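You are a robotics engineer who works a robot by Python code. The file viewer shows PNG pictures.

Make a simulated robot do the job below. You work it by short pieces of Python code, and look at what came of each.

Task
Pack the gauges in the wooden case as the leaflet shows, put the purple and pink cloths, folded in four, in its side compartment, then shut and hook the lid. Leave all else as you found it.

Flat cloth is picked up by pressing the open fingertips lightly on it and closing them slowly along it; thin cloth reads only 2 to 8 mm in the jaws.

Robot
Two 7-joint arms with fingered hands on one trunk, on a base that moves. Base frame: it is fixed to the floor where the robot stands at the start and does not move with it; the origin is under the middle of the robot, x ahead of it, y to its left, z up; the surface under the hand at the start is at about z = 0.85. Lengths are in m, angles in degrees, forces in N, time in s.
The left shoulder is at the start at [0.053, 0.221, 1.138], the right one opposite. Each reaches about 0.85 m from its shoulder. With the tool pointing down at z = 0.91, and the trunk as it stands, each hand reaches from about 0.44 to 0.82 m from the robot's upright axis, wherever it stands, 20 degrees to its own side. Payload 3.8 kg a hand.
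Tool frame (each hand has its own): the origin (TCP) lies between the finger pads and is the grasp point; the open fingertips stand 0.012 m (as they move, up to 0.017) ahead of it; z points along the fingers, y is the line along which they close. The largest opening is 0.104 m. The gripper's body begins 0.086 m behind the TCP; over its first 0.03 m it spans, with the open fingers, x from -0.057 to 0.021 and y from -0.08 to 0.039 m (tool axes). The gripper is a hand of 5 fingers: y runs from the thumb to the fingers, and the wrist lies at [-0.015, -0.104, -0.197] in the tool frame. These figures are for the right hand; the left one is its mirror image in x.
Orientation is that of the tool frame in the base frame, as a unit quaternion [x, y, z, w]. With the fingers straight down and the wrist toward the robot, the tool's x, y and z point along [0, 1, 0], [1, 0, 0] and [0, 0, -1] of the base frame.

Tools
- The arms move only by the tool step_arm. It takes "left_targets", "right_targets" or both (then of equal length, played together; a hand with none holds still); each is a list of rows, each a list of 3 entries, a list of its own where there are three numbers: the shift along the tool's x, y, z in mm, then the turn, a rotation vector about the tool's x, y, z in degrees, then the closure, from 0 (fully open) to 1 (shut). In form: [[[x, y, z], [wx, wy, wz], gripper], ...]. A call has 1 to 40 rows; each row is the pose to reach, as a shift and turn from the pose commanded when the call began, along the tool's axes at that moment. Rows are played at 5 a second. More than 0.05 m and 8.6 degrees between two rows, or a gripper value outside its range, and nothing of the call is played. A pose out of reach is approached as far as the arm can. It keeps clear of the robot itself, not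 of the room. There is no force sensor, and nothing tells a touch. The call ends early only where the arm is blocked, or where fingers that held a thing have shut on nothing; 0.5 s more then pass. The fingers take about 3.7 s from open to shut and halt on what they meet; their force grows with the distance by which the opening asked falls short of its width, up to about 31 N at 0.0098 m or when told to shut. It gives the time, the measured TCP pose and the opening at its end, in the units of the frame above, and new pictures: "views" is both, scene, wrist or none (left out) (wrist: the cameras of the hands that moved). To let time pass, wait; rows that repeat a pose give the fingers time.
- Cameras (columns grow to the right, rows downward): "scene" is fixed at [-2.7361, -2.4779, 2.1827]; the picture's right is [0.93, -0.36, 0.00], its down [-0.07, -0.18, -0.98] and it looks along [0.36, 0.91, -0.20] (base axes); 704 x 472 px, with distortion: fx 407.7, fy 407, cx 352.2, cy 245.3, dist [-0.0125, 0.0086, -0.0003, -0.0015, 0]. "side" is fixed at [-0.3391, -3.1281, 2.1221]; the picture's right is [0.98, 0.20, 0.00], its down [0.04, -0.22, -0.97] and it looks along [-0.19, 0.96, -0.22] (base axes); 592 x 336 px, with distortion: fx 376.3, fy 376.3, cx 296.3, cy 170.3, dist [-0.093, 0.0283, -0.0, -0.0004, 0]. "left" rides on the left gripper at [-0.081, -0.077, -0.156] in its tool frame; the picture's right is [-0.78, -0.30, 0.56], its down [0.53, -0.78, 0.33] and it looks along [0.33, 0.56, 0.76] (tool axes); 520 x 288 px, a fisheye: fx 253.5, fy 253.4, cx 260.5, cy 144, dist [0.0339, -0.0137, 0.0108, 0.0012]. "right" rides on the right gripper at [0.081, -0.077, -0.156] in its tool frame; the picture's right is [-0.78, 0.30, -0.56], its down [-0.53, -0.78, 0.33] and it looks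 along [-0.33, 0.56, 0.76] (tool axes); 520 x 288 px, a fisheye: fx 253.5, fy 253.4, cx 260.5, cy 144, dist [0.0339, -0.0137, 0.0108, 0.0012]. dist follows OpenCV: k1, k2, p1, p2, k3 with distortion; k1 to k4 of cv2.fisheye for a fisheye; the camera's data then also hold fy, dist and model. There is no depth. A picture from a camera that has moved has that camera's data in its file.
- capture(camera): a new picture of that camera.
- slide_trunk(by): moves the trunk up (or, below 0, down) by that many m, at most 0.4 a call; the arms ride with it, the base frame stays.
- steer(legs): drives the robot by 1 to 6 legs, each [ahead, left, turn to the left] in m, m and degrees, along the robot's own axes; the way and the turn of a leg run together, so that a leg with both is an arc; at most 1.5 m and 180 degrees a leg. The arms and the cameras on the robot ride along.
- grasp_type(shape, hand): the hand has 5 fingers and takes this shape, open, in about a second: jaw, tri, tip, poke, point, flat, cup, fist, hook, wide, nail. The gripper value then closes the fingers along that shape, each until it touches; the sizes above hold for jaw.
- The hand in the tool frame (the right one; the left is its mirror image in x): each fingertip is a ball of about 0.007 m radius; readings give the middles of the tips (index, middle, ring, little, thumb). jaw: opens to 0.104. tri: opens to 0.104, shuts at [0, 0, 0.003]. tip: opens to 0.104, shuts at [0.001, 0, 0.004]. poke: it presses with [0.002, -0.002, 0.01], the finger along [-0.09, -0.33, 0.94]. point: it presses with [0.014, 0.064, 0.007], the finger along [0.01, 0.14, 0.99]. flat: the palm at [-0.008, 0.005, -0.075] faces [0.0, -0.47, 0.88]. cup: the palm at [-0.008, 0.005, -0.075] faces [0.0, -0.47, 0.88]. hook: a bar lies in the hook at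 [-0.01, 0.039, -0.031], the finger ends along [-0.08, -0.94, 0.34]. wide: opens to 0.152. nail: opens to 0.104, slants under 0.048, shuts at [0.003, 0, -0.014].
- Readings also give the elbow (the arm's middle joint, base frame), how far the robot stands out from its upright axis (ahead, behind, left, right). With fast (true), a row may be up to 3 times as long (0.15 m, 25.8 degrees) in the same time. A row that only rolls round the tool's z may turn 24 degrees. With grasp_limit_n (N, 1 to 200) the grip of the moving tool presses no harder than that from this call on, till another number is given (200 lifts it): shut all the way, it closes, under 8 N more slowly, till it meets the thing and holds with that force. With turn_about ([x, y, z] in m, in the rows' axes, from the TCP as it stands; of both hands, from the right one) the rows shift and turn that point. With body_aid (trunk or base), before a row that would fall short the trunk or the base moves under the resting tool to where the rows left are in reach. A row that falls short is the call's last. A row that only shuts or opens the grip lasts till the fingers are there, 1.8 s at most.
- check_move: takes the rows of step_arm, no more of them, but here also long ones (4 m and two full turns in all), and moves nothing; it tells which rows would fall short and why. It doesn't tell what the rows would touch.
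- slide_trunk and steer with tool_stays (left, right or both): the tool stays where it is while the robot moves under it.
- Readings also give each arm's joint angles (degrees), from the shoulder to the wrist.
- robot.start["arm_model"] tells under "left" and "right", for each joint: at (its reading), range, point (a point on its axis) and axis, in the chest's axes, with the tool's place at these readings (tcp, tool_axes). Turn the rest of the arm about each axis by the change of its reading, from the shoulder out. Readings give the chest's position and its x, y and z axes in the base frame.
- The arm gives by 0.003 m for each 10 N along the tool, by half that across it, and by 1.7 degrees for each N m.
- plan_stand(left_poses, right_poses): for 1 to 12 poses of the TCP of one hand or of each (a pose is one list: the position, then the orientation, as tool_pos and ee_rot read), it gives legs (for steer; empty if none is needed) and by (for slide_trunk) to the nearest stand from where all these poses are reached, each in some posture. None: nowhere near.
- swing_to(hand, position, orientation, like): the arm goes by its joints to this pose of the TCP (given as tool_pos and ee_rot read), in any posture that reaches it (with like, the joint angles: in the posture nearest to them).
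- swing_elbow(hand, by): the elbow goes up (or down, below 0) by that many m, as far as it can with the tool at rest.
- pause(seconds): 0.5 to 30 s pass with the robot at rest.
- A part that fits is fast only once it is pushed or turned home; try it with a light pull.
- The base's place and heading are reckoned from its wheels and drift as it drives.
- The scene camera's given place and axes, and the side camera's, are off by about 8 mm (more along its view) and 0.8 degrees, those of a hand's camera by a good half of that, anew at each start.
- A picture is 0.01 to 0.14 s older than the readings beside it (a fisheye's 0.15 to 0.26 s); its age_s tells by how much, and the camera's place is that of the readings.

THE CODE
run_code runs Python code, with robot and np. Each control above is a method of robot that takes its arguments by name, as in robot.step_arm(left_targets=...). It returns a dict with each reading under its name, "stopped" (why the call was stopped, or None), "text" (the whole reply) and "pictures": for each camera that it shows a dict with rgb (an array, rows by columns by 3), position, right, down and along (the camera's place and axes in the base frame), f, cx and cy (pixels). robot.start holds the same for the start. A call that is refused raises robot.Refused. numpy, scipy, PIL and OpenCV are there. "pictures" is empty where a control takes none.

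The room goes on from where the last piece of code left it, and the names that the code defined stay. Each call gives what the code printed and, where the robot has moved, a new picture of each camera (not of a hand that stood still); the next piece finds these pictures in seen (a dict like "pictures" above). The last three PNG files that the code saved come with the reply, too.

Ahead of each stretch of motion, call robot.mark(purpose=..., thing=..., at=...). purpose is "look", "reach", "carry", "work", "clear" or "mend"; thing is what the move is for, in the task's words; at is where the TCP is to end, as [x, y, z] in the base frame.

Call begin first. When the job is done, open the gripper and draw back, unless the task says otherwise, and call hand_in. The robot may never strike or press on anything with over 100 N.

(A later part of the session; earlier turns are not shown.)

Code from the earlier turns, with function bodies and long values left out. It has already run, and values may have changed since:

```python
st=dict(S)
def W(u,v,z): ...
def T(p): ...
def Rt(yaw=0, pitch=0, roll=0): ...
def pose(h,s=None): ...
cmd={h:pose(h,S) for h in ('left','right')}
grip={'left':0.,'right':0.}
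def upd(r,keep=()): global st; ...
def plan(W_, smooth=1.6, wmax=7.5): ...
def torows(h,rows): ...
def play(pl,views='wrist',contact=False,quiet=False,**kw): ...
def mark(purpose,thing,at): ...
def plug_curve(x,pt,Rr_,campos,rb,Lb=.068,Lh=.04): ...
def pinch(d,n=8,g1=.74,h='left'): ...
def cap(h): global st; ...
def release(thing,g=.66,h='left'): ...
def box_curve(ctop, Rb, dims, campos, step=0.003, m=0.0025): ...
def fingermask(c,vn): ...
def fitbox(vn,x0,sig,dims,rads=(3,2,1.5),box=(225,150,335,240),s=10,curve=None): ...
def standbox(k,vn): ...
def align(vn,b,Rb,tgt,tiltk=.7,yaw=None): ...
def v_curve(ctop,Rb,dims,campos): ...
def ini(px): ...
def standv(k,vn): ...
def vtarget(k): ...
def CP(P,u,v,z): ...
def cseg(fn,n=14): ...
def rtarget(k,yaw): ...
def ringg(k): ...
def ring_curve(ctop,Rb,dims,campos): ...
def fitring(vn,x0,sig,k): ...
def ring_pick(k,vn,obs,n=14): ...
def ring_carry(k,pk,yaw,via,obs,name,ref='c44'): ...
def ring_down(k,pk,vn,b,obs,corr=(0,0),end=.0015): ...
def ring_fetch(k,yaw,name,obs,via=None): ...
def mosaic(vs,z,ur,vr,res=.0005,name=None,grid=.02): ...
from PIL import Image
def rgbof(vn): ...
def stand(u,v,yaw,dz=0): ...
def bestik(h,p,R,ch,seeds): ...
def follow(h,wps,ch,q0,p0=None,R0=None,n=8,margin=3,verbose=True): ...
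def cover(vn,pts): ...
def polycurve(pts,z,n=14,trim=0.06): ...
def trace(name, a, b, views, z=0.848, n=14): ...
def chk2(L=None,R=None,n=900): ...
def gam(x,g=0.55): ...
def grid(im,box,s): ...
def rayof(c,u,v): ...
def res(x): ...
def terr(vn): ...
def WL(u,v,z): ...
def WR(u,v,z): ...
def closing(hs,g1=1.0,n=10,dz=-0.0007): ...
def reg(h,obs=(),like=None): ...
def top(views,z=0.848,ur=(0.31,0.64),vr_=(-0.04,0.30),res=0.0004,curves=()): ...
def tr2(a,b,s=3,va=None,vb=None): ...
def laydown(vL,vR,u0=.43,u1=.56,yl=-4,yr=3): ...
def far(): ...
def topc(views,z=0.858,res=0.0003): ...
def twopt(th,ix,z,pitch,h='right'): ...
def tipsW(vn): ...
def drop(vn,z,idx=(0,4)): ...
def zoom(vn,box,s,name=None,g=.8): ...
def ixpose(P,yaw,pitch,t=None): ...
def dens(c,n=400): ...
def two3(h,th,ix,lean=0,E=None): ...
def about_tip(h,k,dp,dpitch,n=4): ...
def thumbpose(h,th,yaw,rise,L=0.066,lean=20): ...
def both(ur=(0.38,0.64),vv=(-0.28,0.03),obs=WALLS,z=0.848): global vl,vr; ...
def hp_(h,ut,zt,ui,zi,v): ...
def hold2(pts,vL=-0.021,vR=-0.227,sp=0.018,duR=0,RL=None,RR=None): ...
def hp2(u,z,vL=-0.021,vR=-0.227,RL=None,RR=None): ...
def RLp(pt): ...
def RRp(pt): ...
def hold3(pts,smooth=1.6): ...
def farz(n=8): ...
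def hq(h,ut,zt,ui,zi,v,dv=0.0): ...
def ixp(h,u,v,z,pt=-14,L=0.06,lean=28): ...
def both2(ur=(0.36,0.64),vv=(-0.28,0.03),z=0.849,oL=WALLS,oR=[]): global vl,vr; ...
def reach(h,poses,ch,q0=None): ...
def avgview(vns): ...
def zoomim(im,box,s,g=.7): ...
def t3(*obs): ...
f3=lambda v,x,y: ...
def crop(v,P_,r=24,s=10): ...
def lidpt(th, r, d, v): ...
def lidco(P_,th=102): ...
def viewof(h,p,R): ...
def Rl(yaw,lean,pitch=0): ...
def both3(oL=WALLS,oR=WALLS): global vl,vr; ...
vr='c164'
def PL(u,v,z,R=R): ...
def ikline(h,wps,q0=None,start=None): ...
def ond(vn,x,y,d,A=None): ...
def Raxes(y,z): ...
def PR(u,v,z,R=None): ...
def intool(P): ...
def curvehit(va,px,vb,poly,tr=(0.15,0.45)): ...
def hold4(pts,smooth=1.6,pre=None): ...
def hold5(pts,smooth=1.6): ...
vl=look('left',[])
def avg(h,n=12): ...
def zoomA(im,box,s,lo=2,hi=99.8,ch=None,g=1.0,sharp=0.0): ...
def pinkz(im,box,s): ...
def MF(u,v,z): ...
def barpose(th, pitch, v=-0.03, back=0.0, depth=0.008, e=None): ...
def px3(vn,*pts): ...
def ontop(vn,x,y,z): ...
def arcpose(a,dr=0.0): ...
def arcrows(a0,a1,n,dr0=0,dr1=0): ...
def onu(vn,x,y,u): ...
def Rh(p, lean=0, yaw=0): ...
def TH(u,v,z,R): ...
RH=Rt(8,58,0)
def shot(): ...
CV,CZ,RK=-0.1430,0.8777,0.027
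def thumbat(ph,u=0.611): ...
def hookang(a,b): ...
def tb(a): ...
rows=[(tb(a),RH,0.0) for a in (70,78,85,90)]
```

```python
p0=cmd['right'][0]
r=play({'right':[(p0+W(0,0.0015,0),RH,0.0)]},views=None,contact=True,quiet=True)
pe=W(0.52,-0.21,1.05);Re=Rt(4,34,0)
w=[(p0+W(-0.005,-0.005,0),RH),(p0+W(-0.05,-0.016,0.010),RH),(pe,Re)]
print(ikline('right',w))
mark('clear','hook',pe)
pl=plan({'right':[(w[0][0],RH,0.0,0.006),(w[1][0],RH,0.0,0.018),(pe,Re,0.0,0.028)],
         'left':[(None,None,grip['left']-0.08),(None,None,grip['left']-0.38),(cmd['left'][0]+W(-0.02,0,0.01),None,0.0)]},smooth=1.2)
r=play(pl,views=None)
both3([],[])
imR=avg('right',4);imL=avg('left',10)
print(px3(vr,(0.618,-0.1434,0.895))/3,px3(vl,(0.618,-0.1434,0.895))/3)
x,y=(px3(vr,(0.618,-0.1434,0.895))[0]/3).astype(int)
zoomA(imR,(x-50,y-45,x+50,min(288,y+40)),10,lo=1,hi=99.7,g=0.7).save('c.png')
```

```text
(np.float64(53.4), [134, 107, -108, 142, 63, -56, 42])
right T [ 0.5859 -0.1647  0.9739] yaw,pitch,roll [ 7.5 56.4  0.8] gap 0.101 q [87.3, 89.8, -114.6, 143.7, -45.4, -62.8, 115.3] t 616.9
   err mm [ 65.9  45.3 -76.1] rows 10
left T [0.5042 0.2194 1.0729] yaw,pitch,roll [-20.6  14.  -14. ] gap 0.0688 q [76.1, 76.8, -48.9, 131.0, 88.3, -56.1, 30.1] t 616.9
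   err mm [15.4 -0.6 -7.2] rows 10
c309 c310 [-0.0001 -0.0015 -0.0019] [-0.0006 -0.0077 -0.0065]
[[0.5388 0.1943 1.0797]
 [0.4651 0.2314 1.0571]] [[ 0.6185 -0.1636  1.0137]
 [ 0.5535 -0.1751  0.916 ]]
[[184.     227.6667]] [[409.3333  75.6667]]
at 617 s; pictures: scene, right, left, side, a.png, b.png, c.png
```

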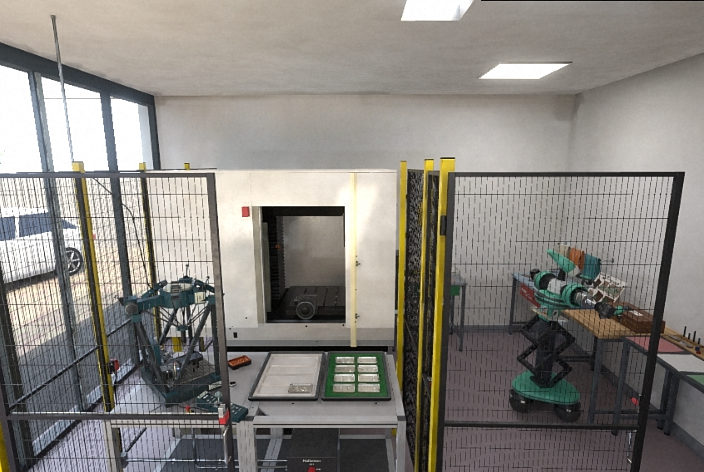

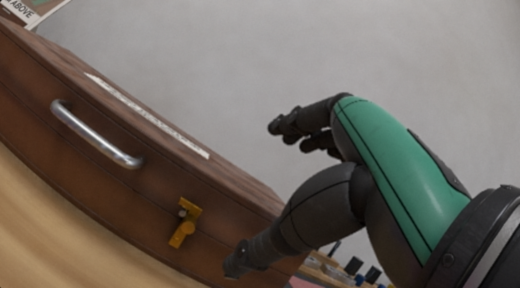

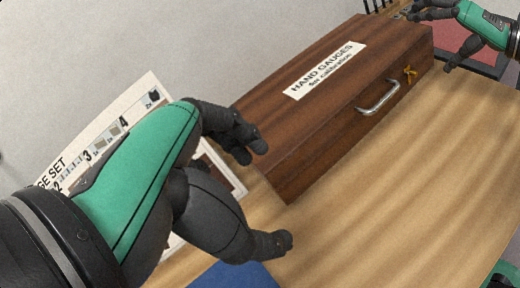

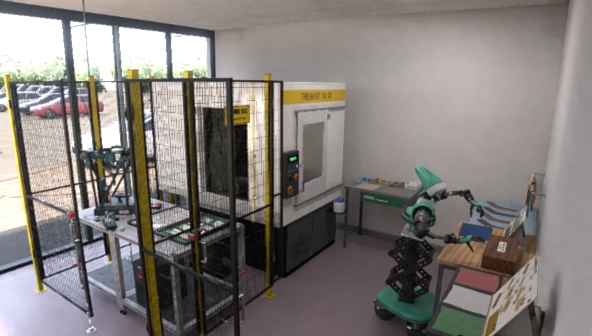

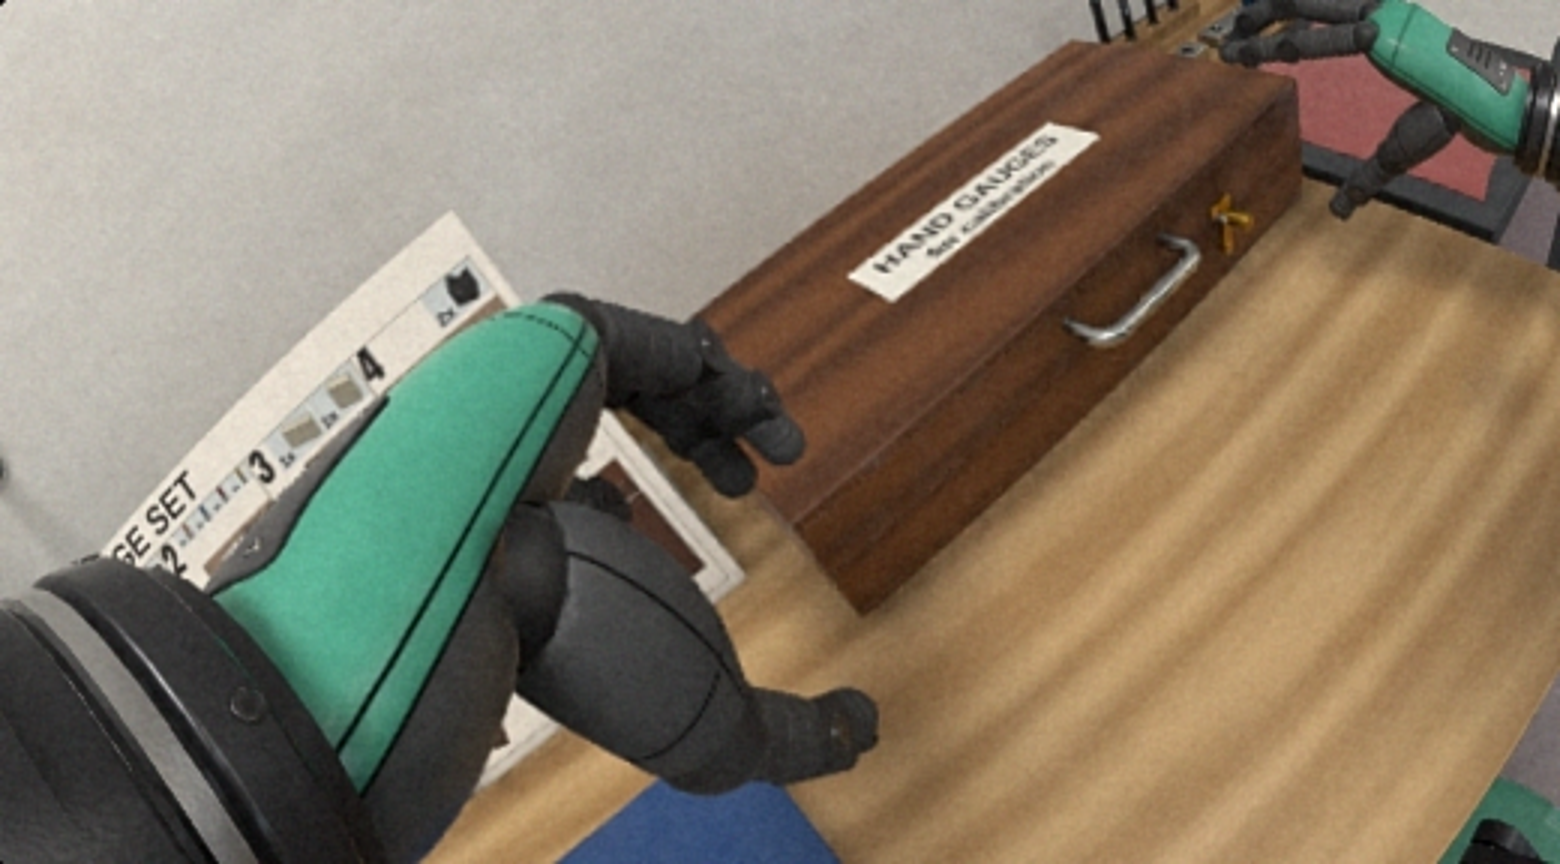

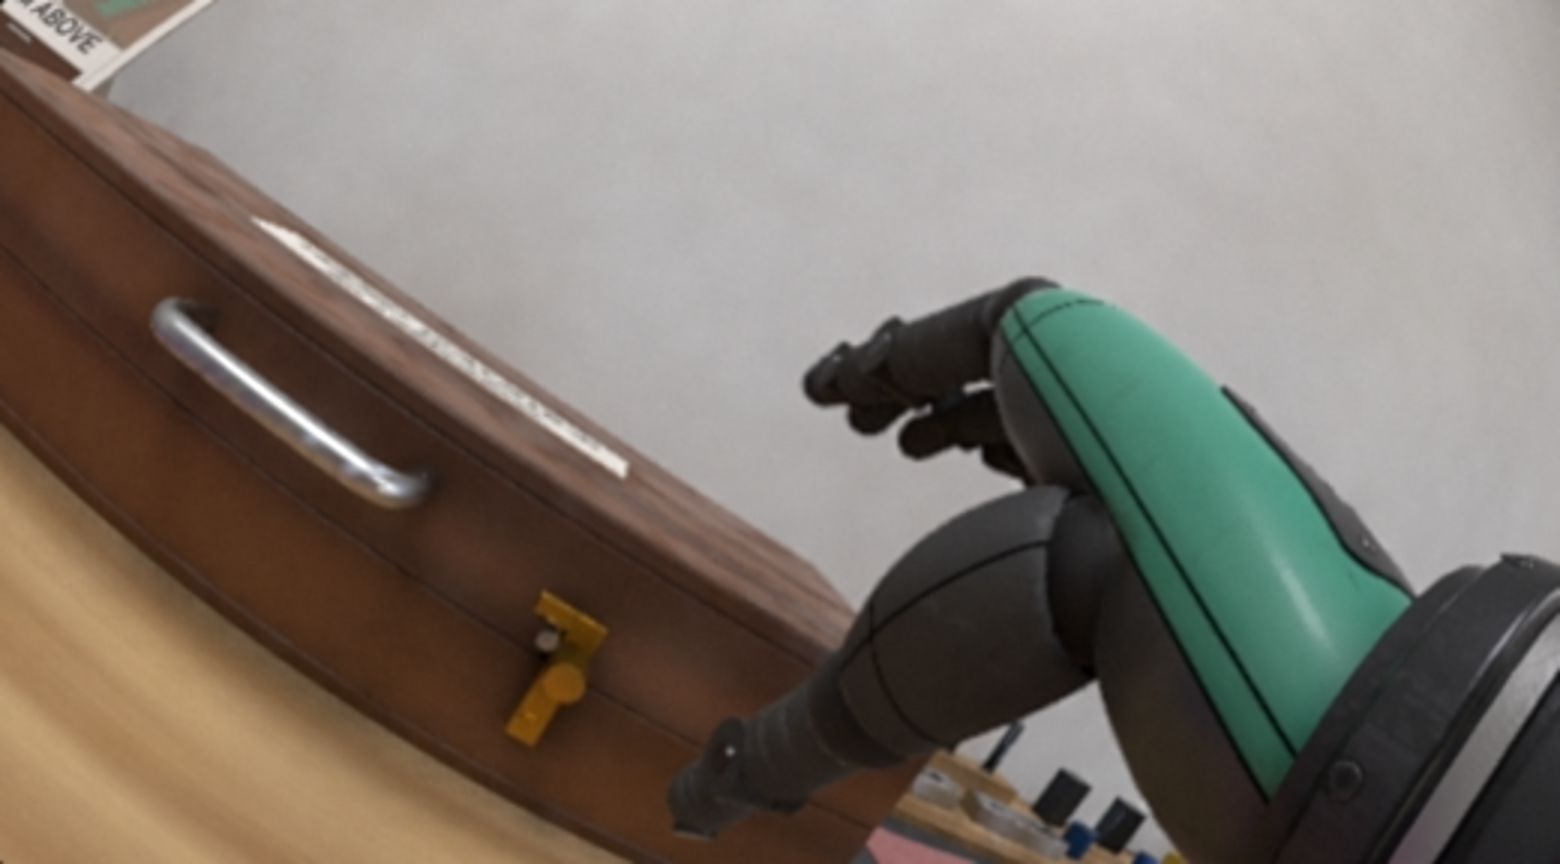

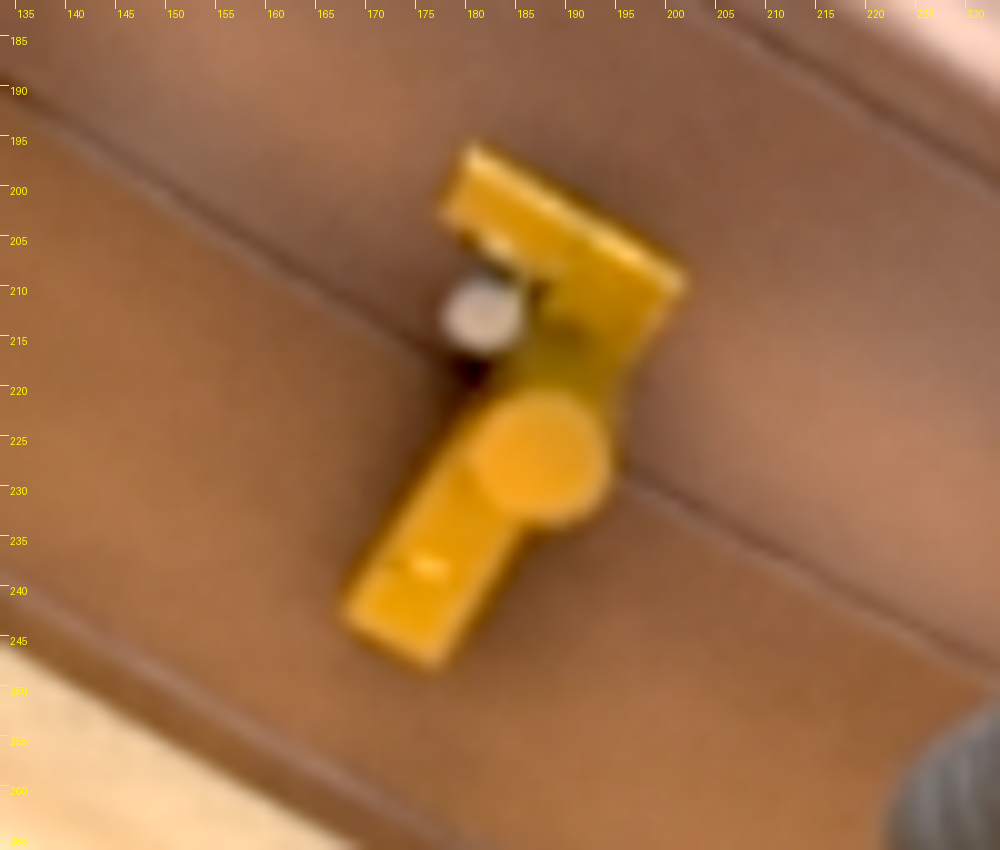

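```python
print(hookang((176.7,248.7),(202.5,209.7)))
print(r['text'][:500])
for cand in [((0.60,-0.17,1.13),(4,20)),((0.58,-0.30,1.10),(-10,30)),((0.57,-0.33,1.10),(-15,20)),((0.60,-0.26,1.12),(-5,25)),((0.56,-0.34,1.08),(-20,35)),((0.58,-0.25,1.15),(0,10))]:
    pe=W(*cand[0]);Re=Rt(cand[1][0],cand[1][1],0)
    print(cand,ikline('right',[(pe,Re)]))
print(cmd['left'],grip)
```

```text
(np.float64(89.37981104803703), array([ 0.622 , -0.1495,  0.8703]), array([ 0.622 , -0.15  ,  0.9168]))
t: 616.9
left_tool_pos: [0.5493, 0.0241, 1.0729]
left_ee_rot: [0.905, 0.39, -0.061, 0.16]
left_finger_gap: 0.0688
left_shape: tri
left_fingertips: [[-0.009, 0.0417, 0.0036], [0.0093, 0.0418, 0.0043], [0.0255, -0.0075, -0.0548], [0.0358, -0.0092, -0.061], [-0.0004, -0.0435, 0.0036]]
left_joint angles: [76.1, 76.8, -48.9, 131.0, 88.3, -56.1, 30.1]
left_elbow: [0.3319, 0.443, 1.1251]
right_tool_pos: [0.488, -0.3637, 0.9739]
right_ee_rot: [0.69, 0.548, 0.297, 0.367]
right_finger_gap: 0.101
right_sha
((0.6, -0.17, 1.13), (4, 20)) (np.float64(28.8), [145, 79, -110, 132, 65, -72, 61])
((0.58, -0.3, 1.1), (-10, 30)) (np.float64(34.8), [138, 107, -108, 142, 46, -71, 55])
((0.57, -0.33, 1.1), (-15, 20)) (np.float64(35.1), [138, 104, -102, 136, 56, -80, 52])
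((0.6, -0.26, 1.12), (-5, 25)) (np.float64(29.6), [141, 95, -108, 136, 55, -73, 56])
((0.56, -0.34, 1.08), (-20, 35)) (np.float64(43.2), [133, 111, -106, 142, 38, -72, 60])
((0.58, -0.25, 1.15), (0, 10)) (np.float64(29.7), [146, 86, -104, 124, 78, -83, 45])
(array([0.5493, 0.0241, 1.0729]), array([[ 0.6885,  0.7251,  0.0144],
       [ 0.6861, -0.6448, -0.337 ],
       [-0.2351,  0.2419, -0.9414]])) {'left': 0.0, 'right': 0.0}
at 617 s; pictures: none, as the robot has not moved
```

```python
for A,B in [(((0.60,-0.25,1.01),(8,44)),((0.60,-0.31,1.10),(6,15))),(((0.60,-0.26,1.0),(10,48)),((0.60,-0.35,1.09),(10,25))),(((0.61,-0.24,1.01),(8,46)),((0.62,-0.30,1.11),(6,20))),(((0.595,-0.28,1.0),(10,46)),((0.57,-0.38,1.08),(10,20)))]:
    w=[(W(*A[0]),Rt(*A[1])),(W(*B[0]),Rt(*B[1]))]
    print(A,B,ikline('right',w[:1]),ikline('right',w))
    pl=plan({'right':[(p,R,0.0,0.03) for p,R in w]})
    t=robot.check_move(right_targets=torows('right',pl['right']))['text'];print(t[:260])
```

```text
((0.6, -0.25, 1.01), (8, 44)) ((0.6, -0.31, 1.1), (6, 15)) (np.float64(10.2), [99, 110, -105, 142, -8, -32, 92]) (np.float64(10.2), [94, 101, -64, 124, 79, -62, 30])
right hand would fall short: row 2, 3, 4, 5, 6, 7, 8 (row 2: joint 4 at its end (1 is at the shoulder); short by 0.025 m and 3.0 degrees; another posture of the arm reaches the last pose; with body_aid the robot looks for a place from which the rows are in rea
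((0.6, -0.26, 1.0), (10, 48)) ((0.6, -0.35, 1.09), (10, 25)) (np.float64(6.4), [91, 111, -103, 140, -30, -30, 111]) (np.float64(6.5), [64, 120, -51, 124, 93, -27, 17])
every row is in reach
right fingertips at the last pose, as now bent (base frame): [[0.488, -0.546, 1.112], [0.486, -0.563, 1.112], [0.482, -0.58, 1.115], [0.469, -0.592, 1.132], [0.382, -0.531, 1.064]]
((0.61, -0.24, 1.01), (8, 46)) ((0.62, -0.3, 1.11), (6, 20)) (np.float64(7.2), [97, 106, -104, 141, -14, -36, 98]) (np.float64(7.3), [98, 99, -68, 124, 74, -58, 33])
every row is in reach
right fingertips at the last pose, as now bent (base frame): [[0.526, -0.511, 1.127], [0.523, -0.528, 1.127], [0.518, -0.544, 1.13], [0.506, -0.556, 1.148], [0.417, -0.488, 1.088]]
((0.595, -0.28, 1.0), (10, 46)) ((0.57, -0.38, 1.08), (10, 20)) (np.float64(6.8), [88, 114, -99, 139, -28, -25, 112]) (np.float64(6.8), [64, 126, -53, 123, 110, -29, 2])
every row is in reach
right fingertips at the last pose, as now bent (base frame): [[0.45, -0.563, 1.098], [0.449, -0.581, 1.097], [0.445, -0.597, 1.1], [0.433, -0.61, 1.118], [0.341, -0.548, 1.059]]
at 617 s; pictures: scene, side
```

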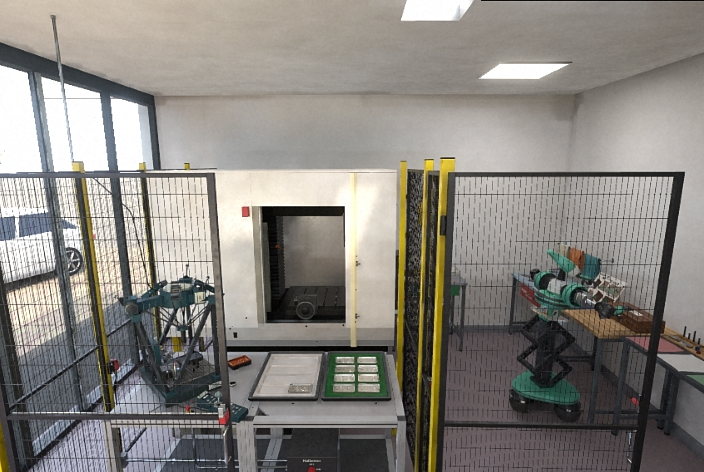

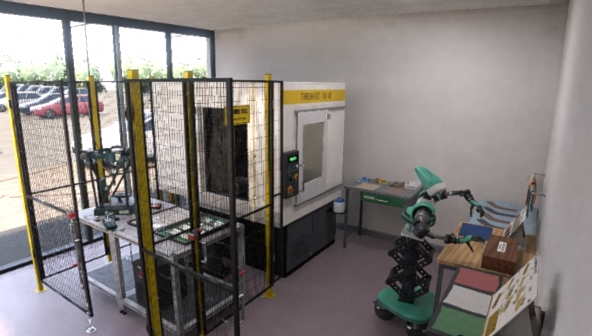

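```python
h=np.radians(st['robot x, y, heading'][2]);back=-0.12*np.array([np.cos(h),np.sin(h),0])
mark('clear','wooden case',pose('right')[0]+back)
r=robot.step_arm(left_targets=[[[0,0,0],[0,0,0],0.0]]);upd(r)
r=robot.steer(legs=[[-0.12,0,0]]);upd(r);print(r['stopped'],r['robot x, y, heading'],r['left_finger_gap'],r['right_finger_gap'],T(pose('right')[0]),T(pose('left')[0]))
imR=avg('right',4);imL=avg('left',6)
Image.fromarray(imL.astype(np.uint8)).resize((1560,864),Image.BICUBIC).save('a.png')
Image.fromarray(imR.astype(np.uint8)).resize((1560,864),Image.BICUBIC).save('b.png')
s0=robot.start['pictures']['side']['rgb'];s1=robot.capture(camera='side')['pictures']['side']['rgb']
c0=robot.start['pictures']['scene']['rgb'];c1=robot.capture(camera='scene')['pictures']['scene']['rgb']
I=Image.new('RGB',(1600,1360))
for k,(a,b) in enumerate([(s0,c0),(s1,c1)]):
    I.paste(Image.fromarray(a[160:336,390:550]).resize((800,880),Image.BICUBIC),(800*k,0))
    I.paste(Image.fromarray(b[265:385,504:704]).resize((800,480),Image.BICUBIC),(800*k,880))
I.save('c.png')
```

```text
None [-0.0336, 0.0132, -13.2] 0.099 0.101 [ 0.467  -0.1813  0.9756] [0.3845 0.2026 1.0741]
at 620 s; pictures: scene, right, left, side, a.png, b.png, c.png
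```

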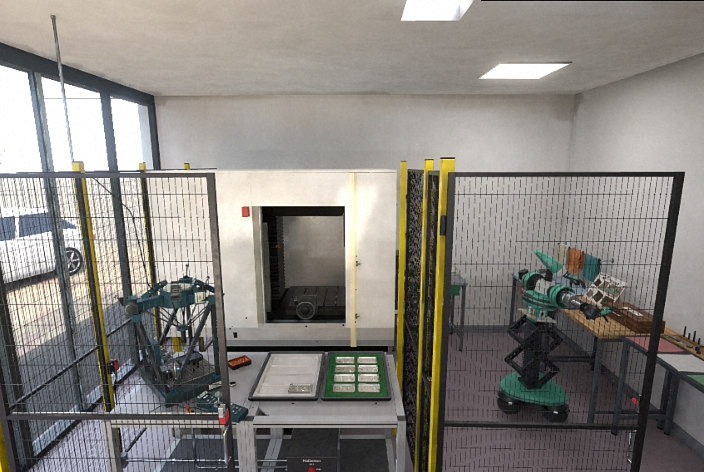

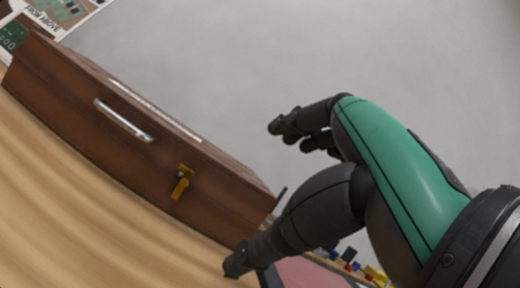

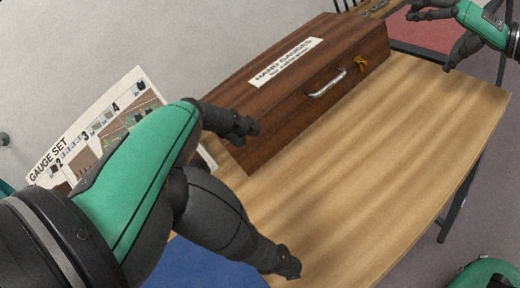

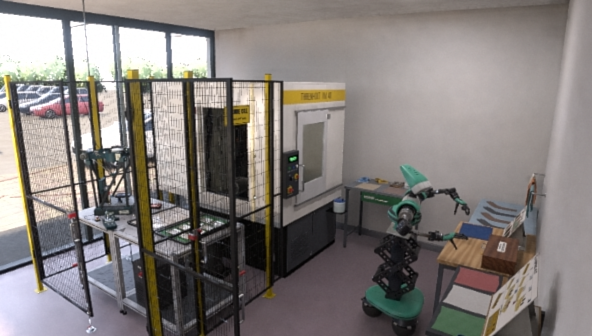

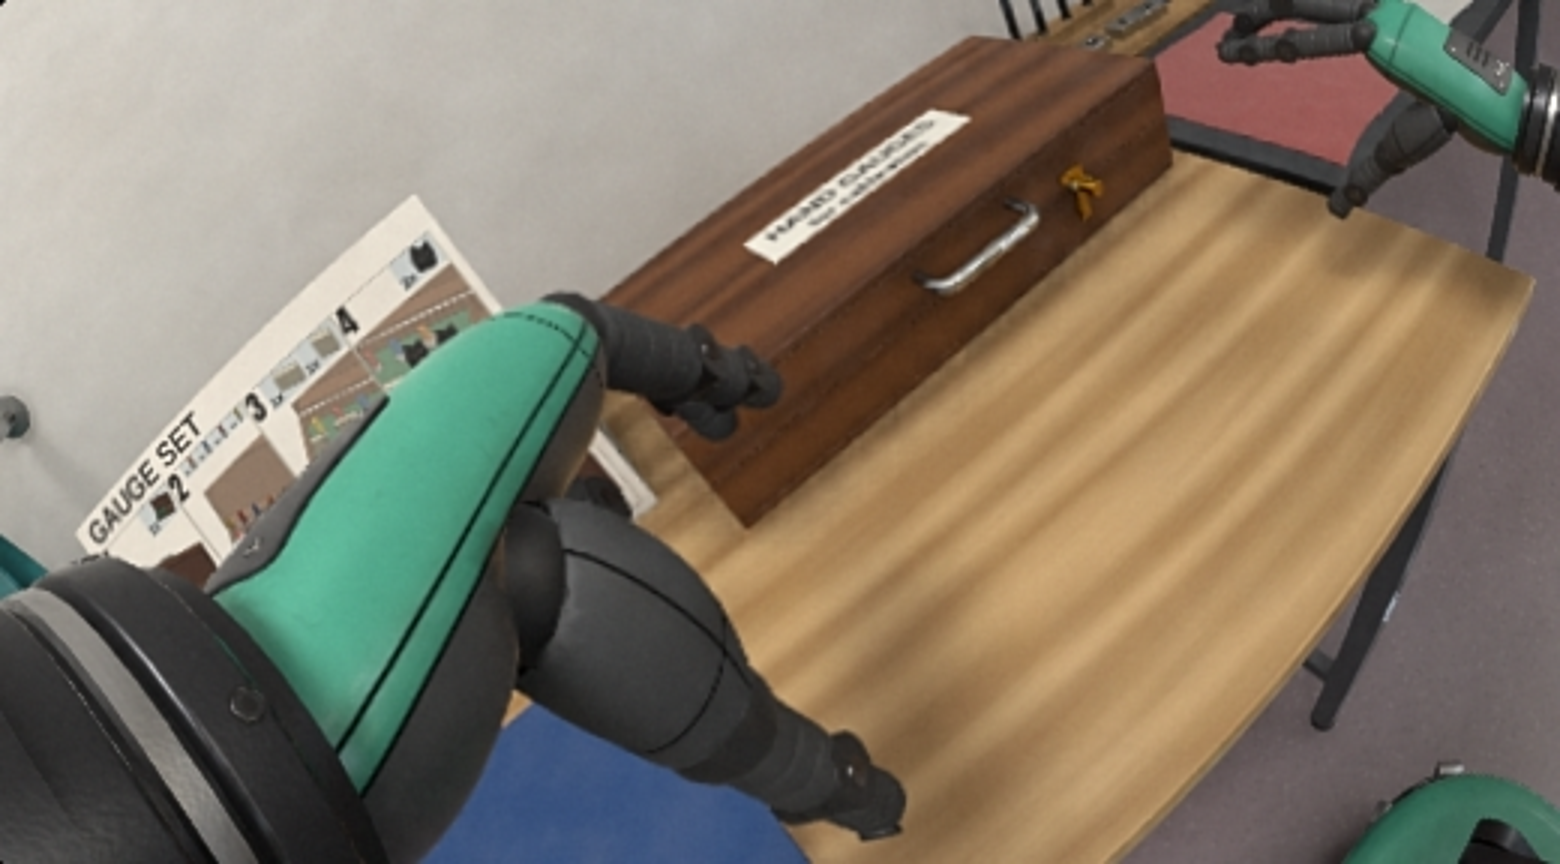

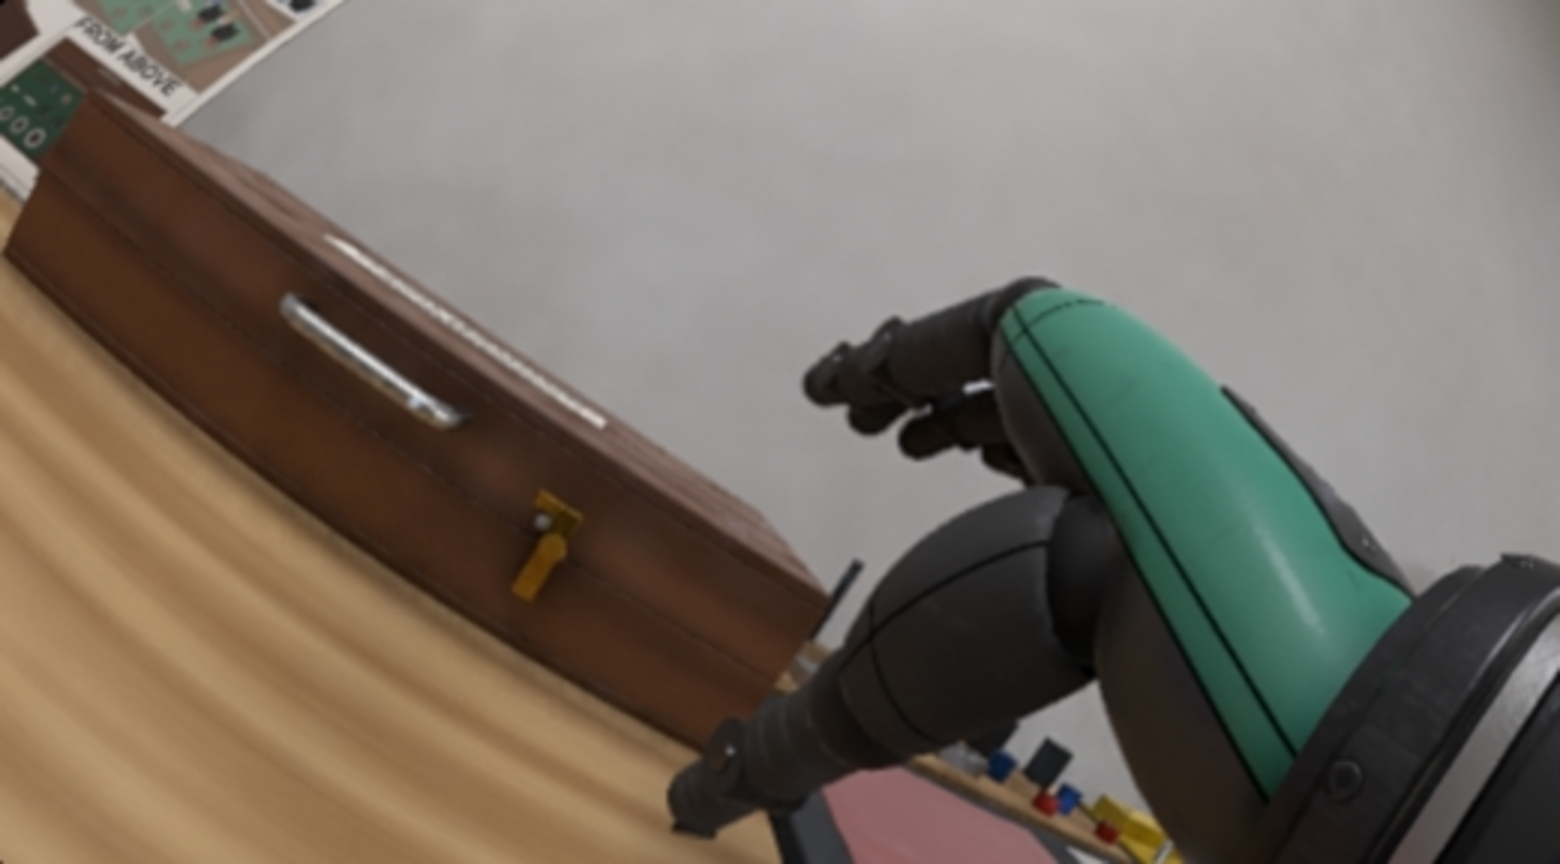

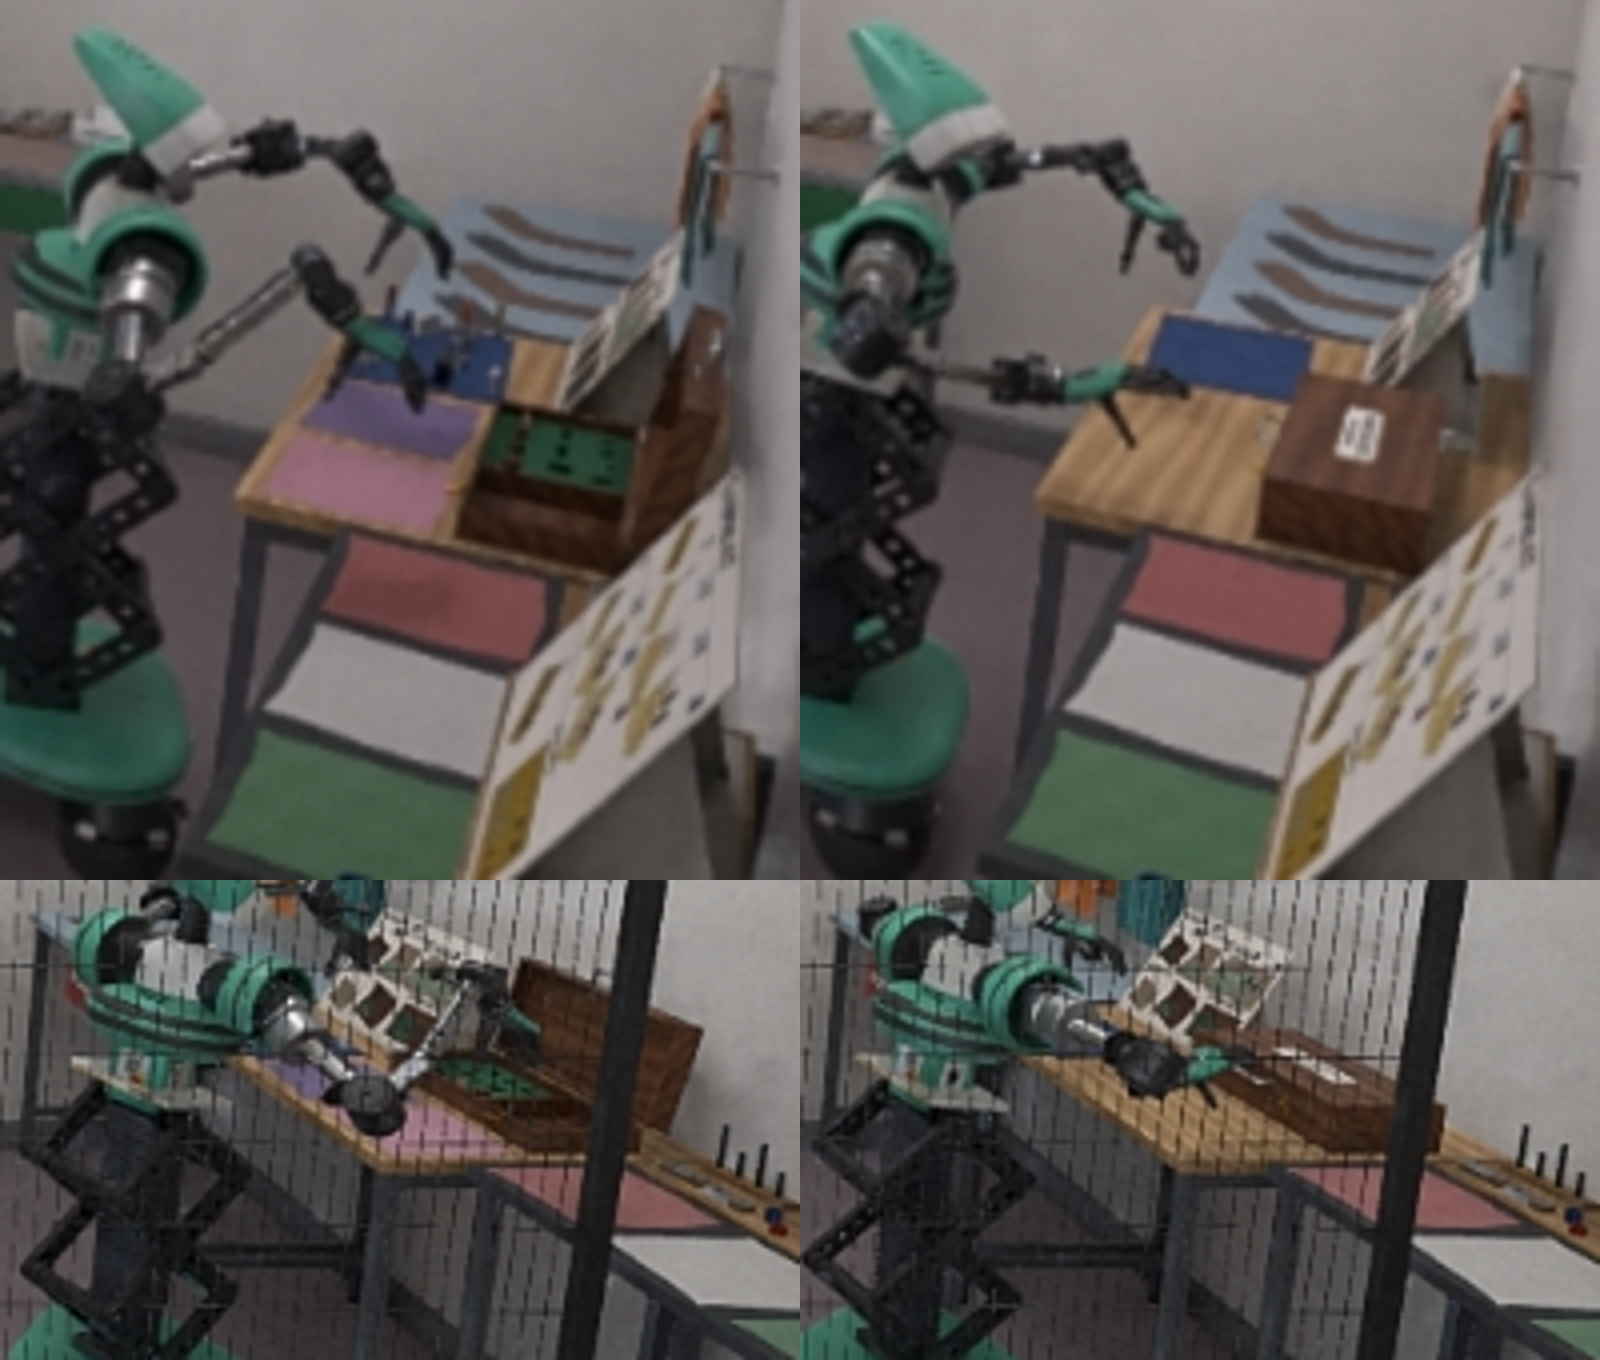

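Request:
hand_in()

```text
Handed in.
```

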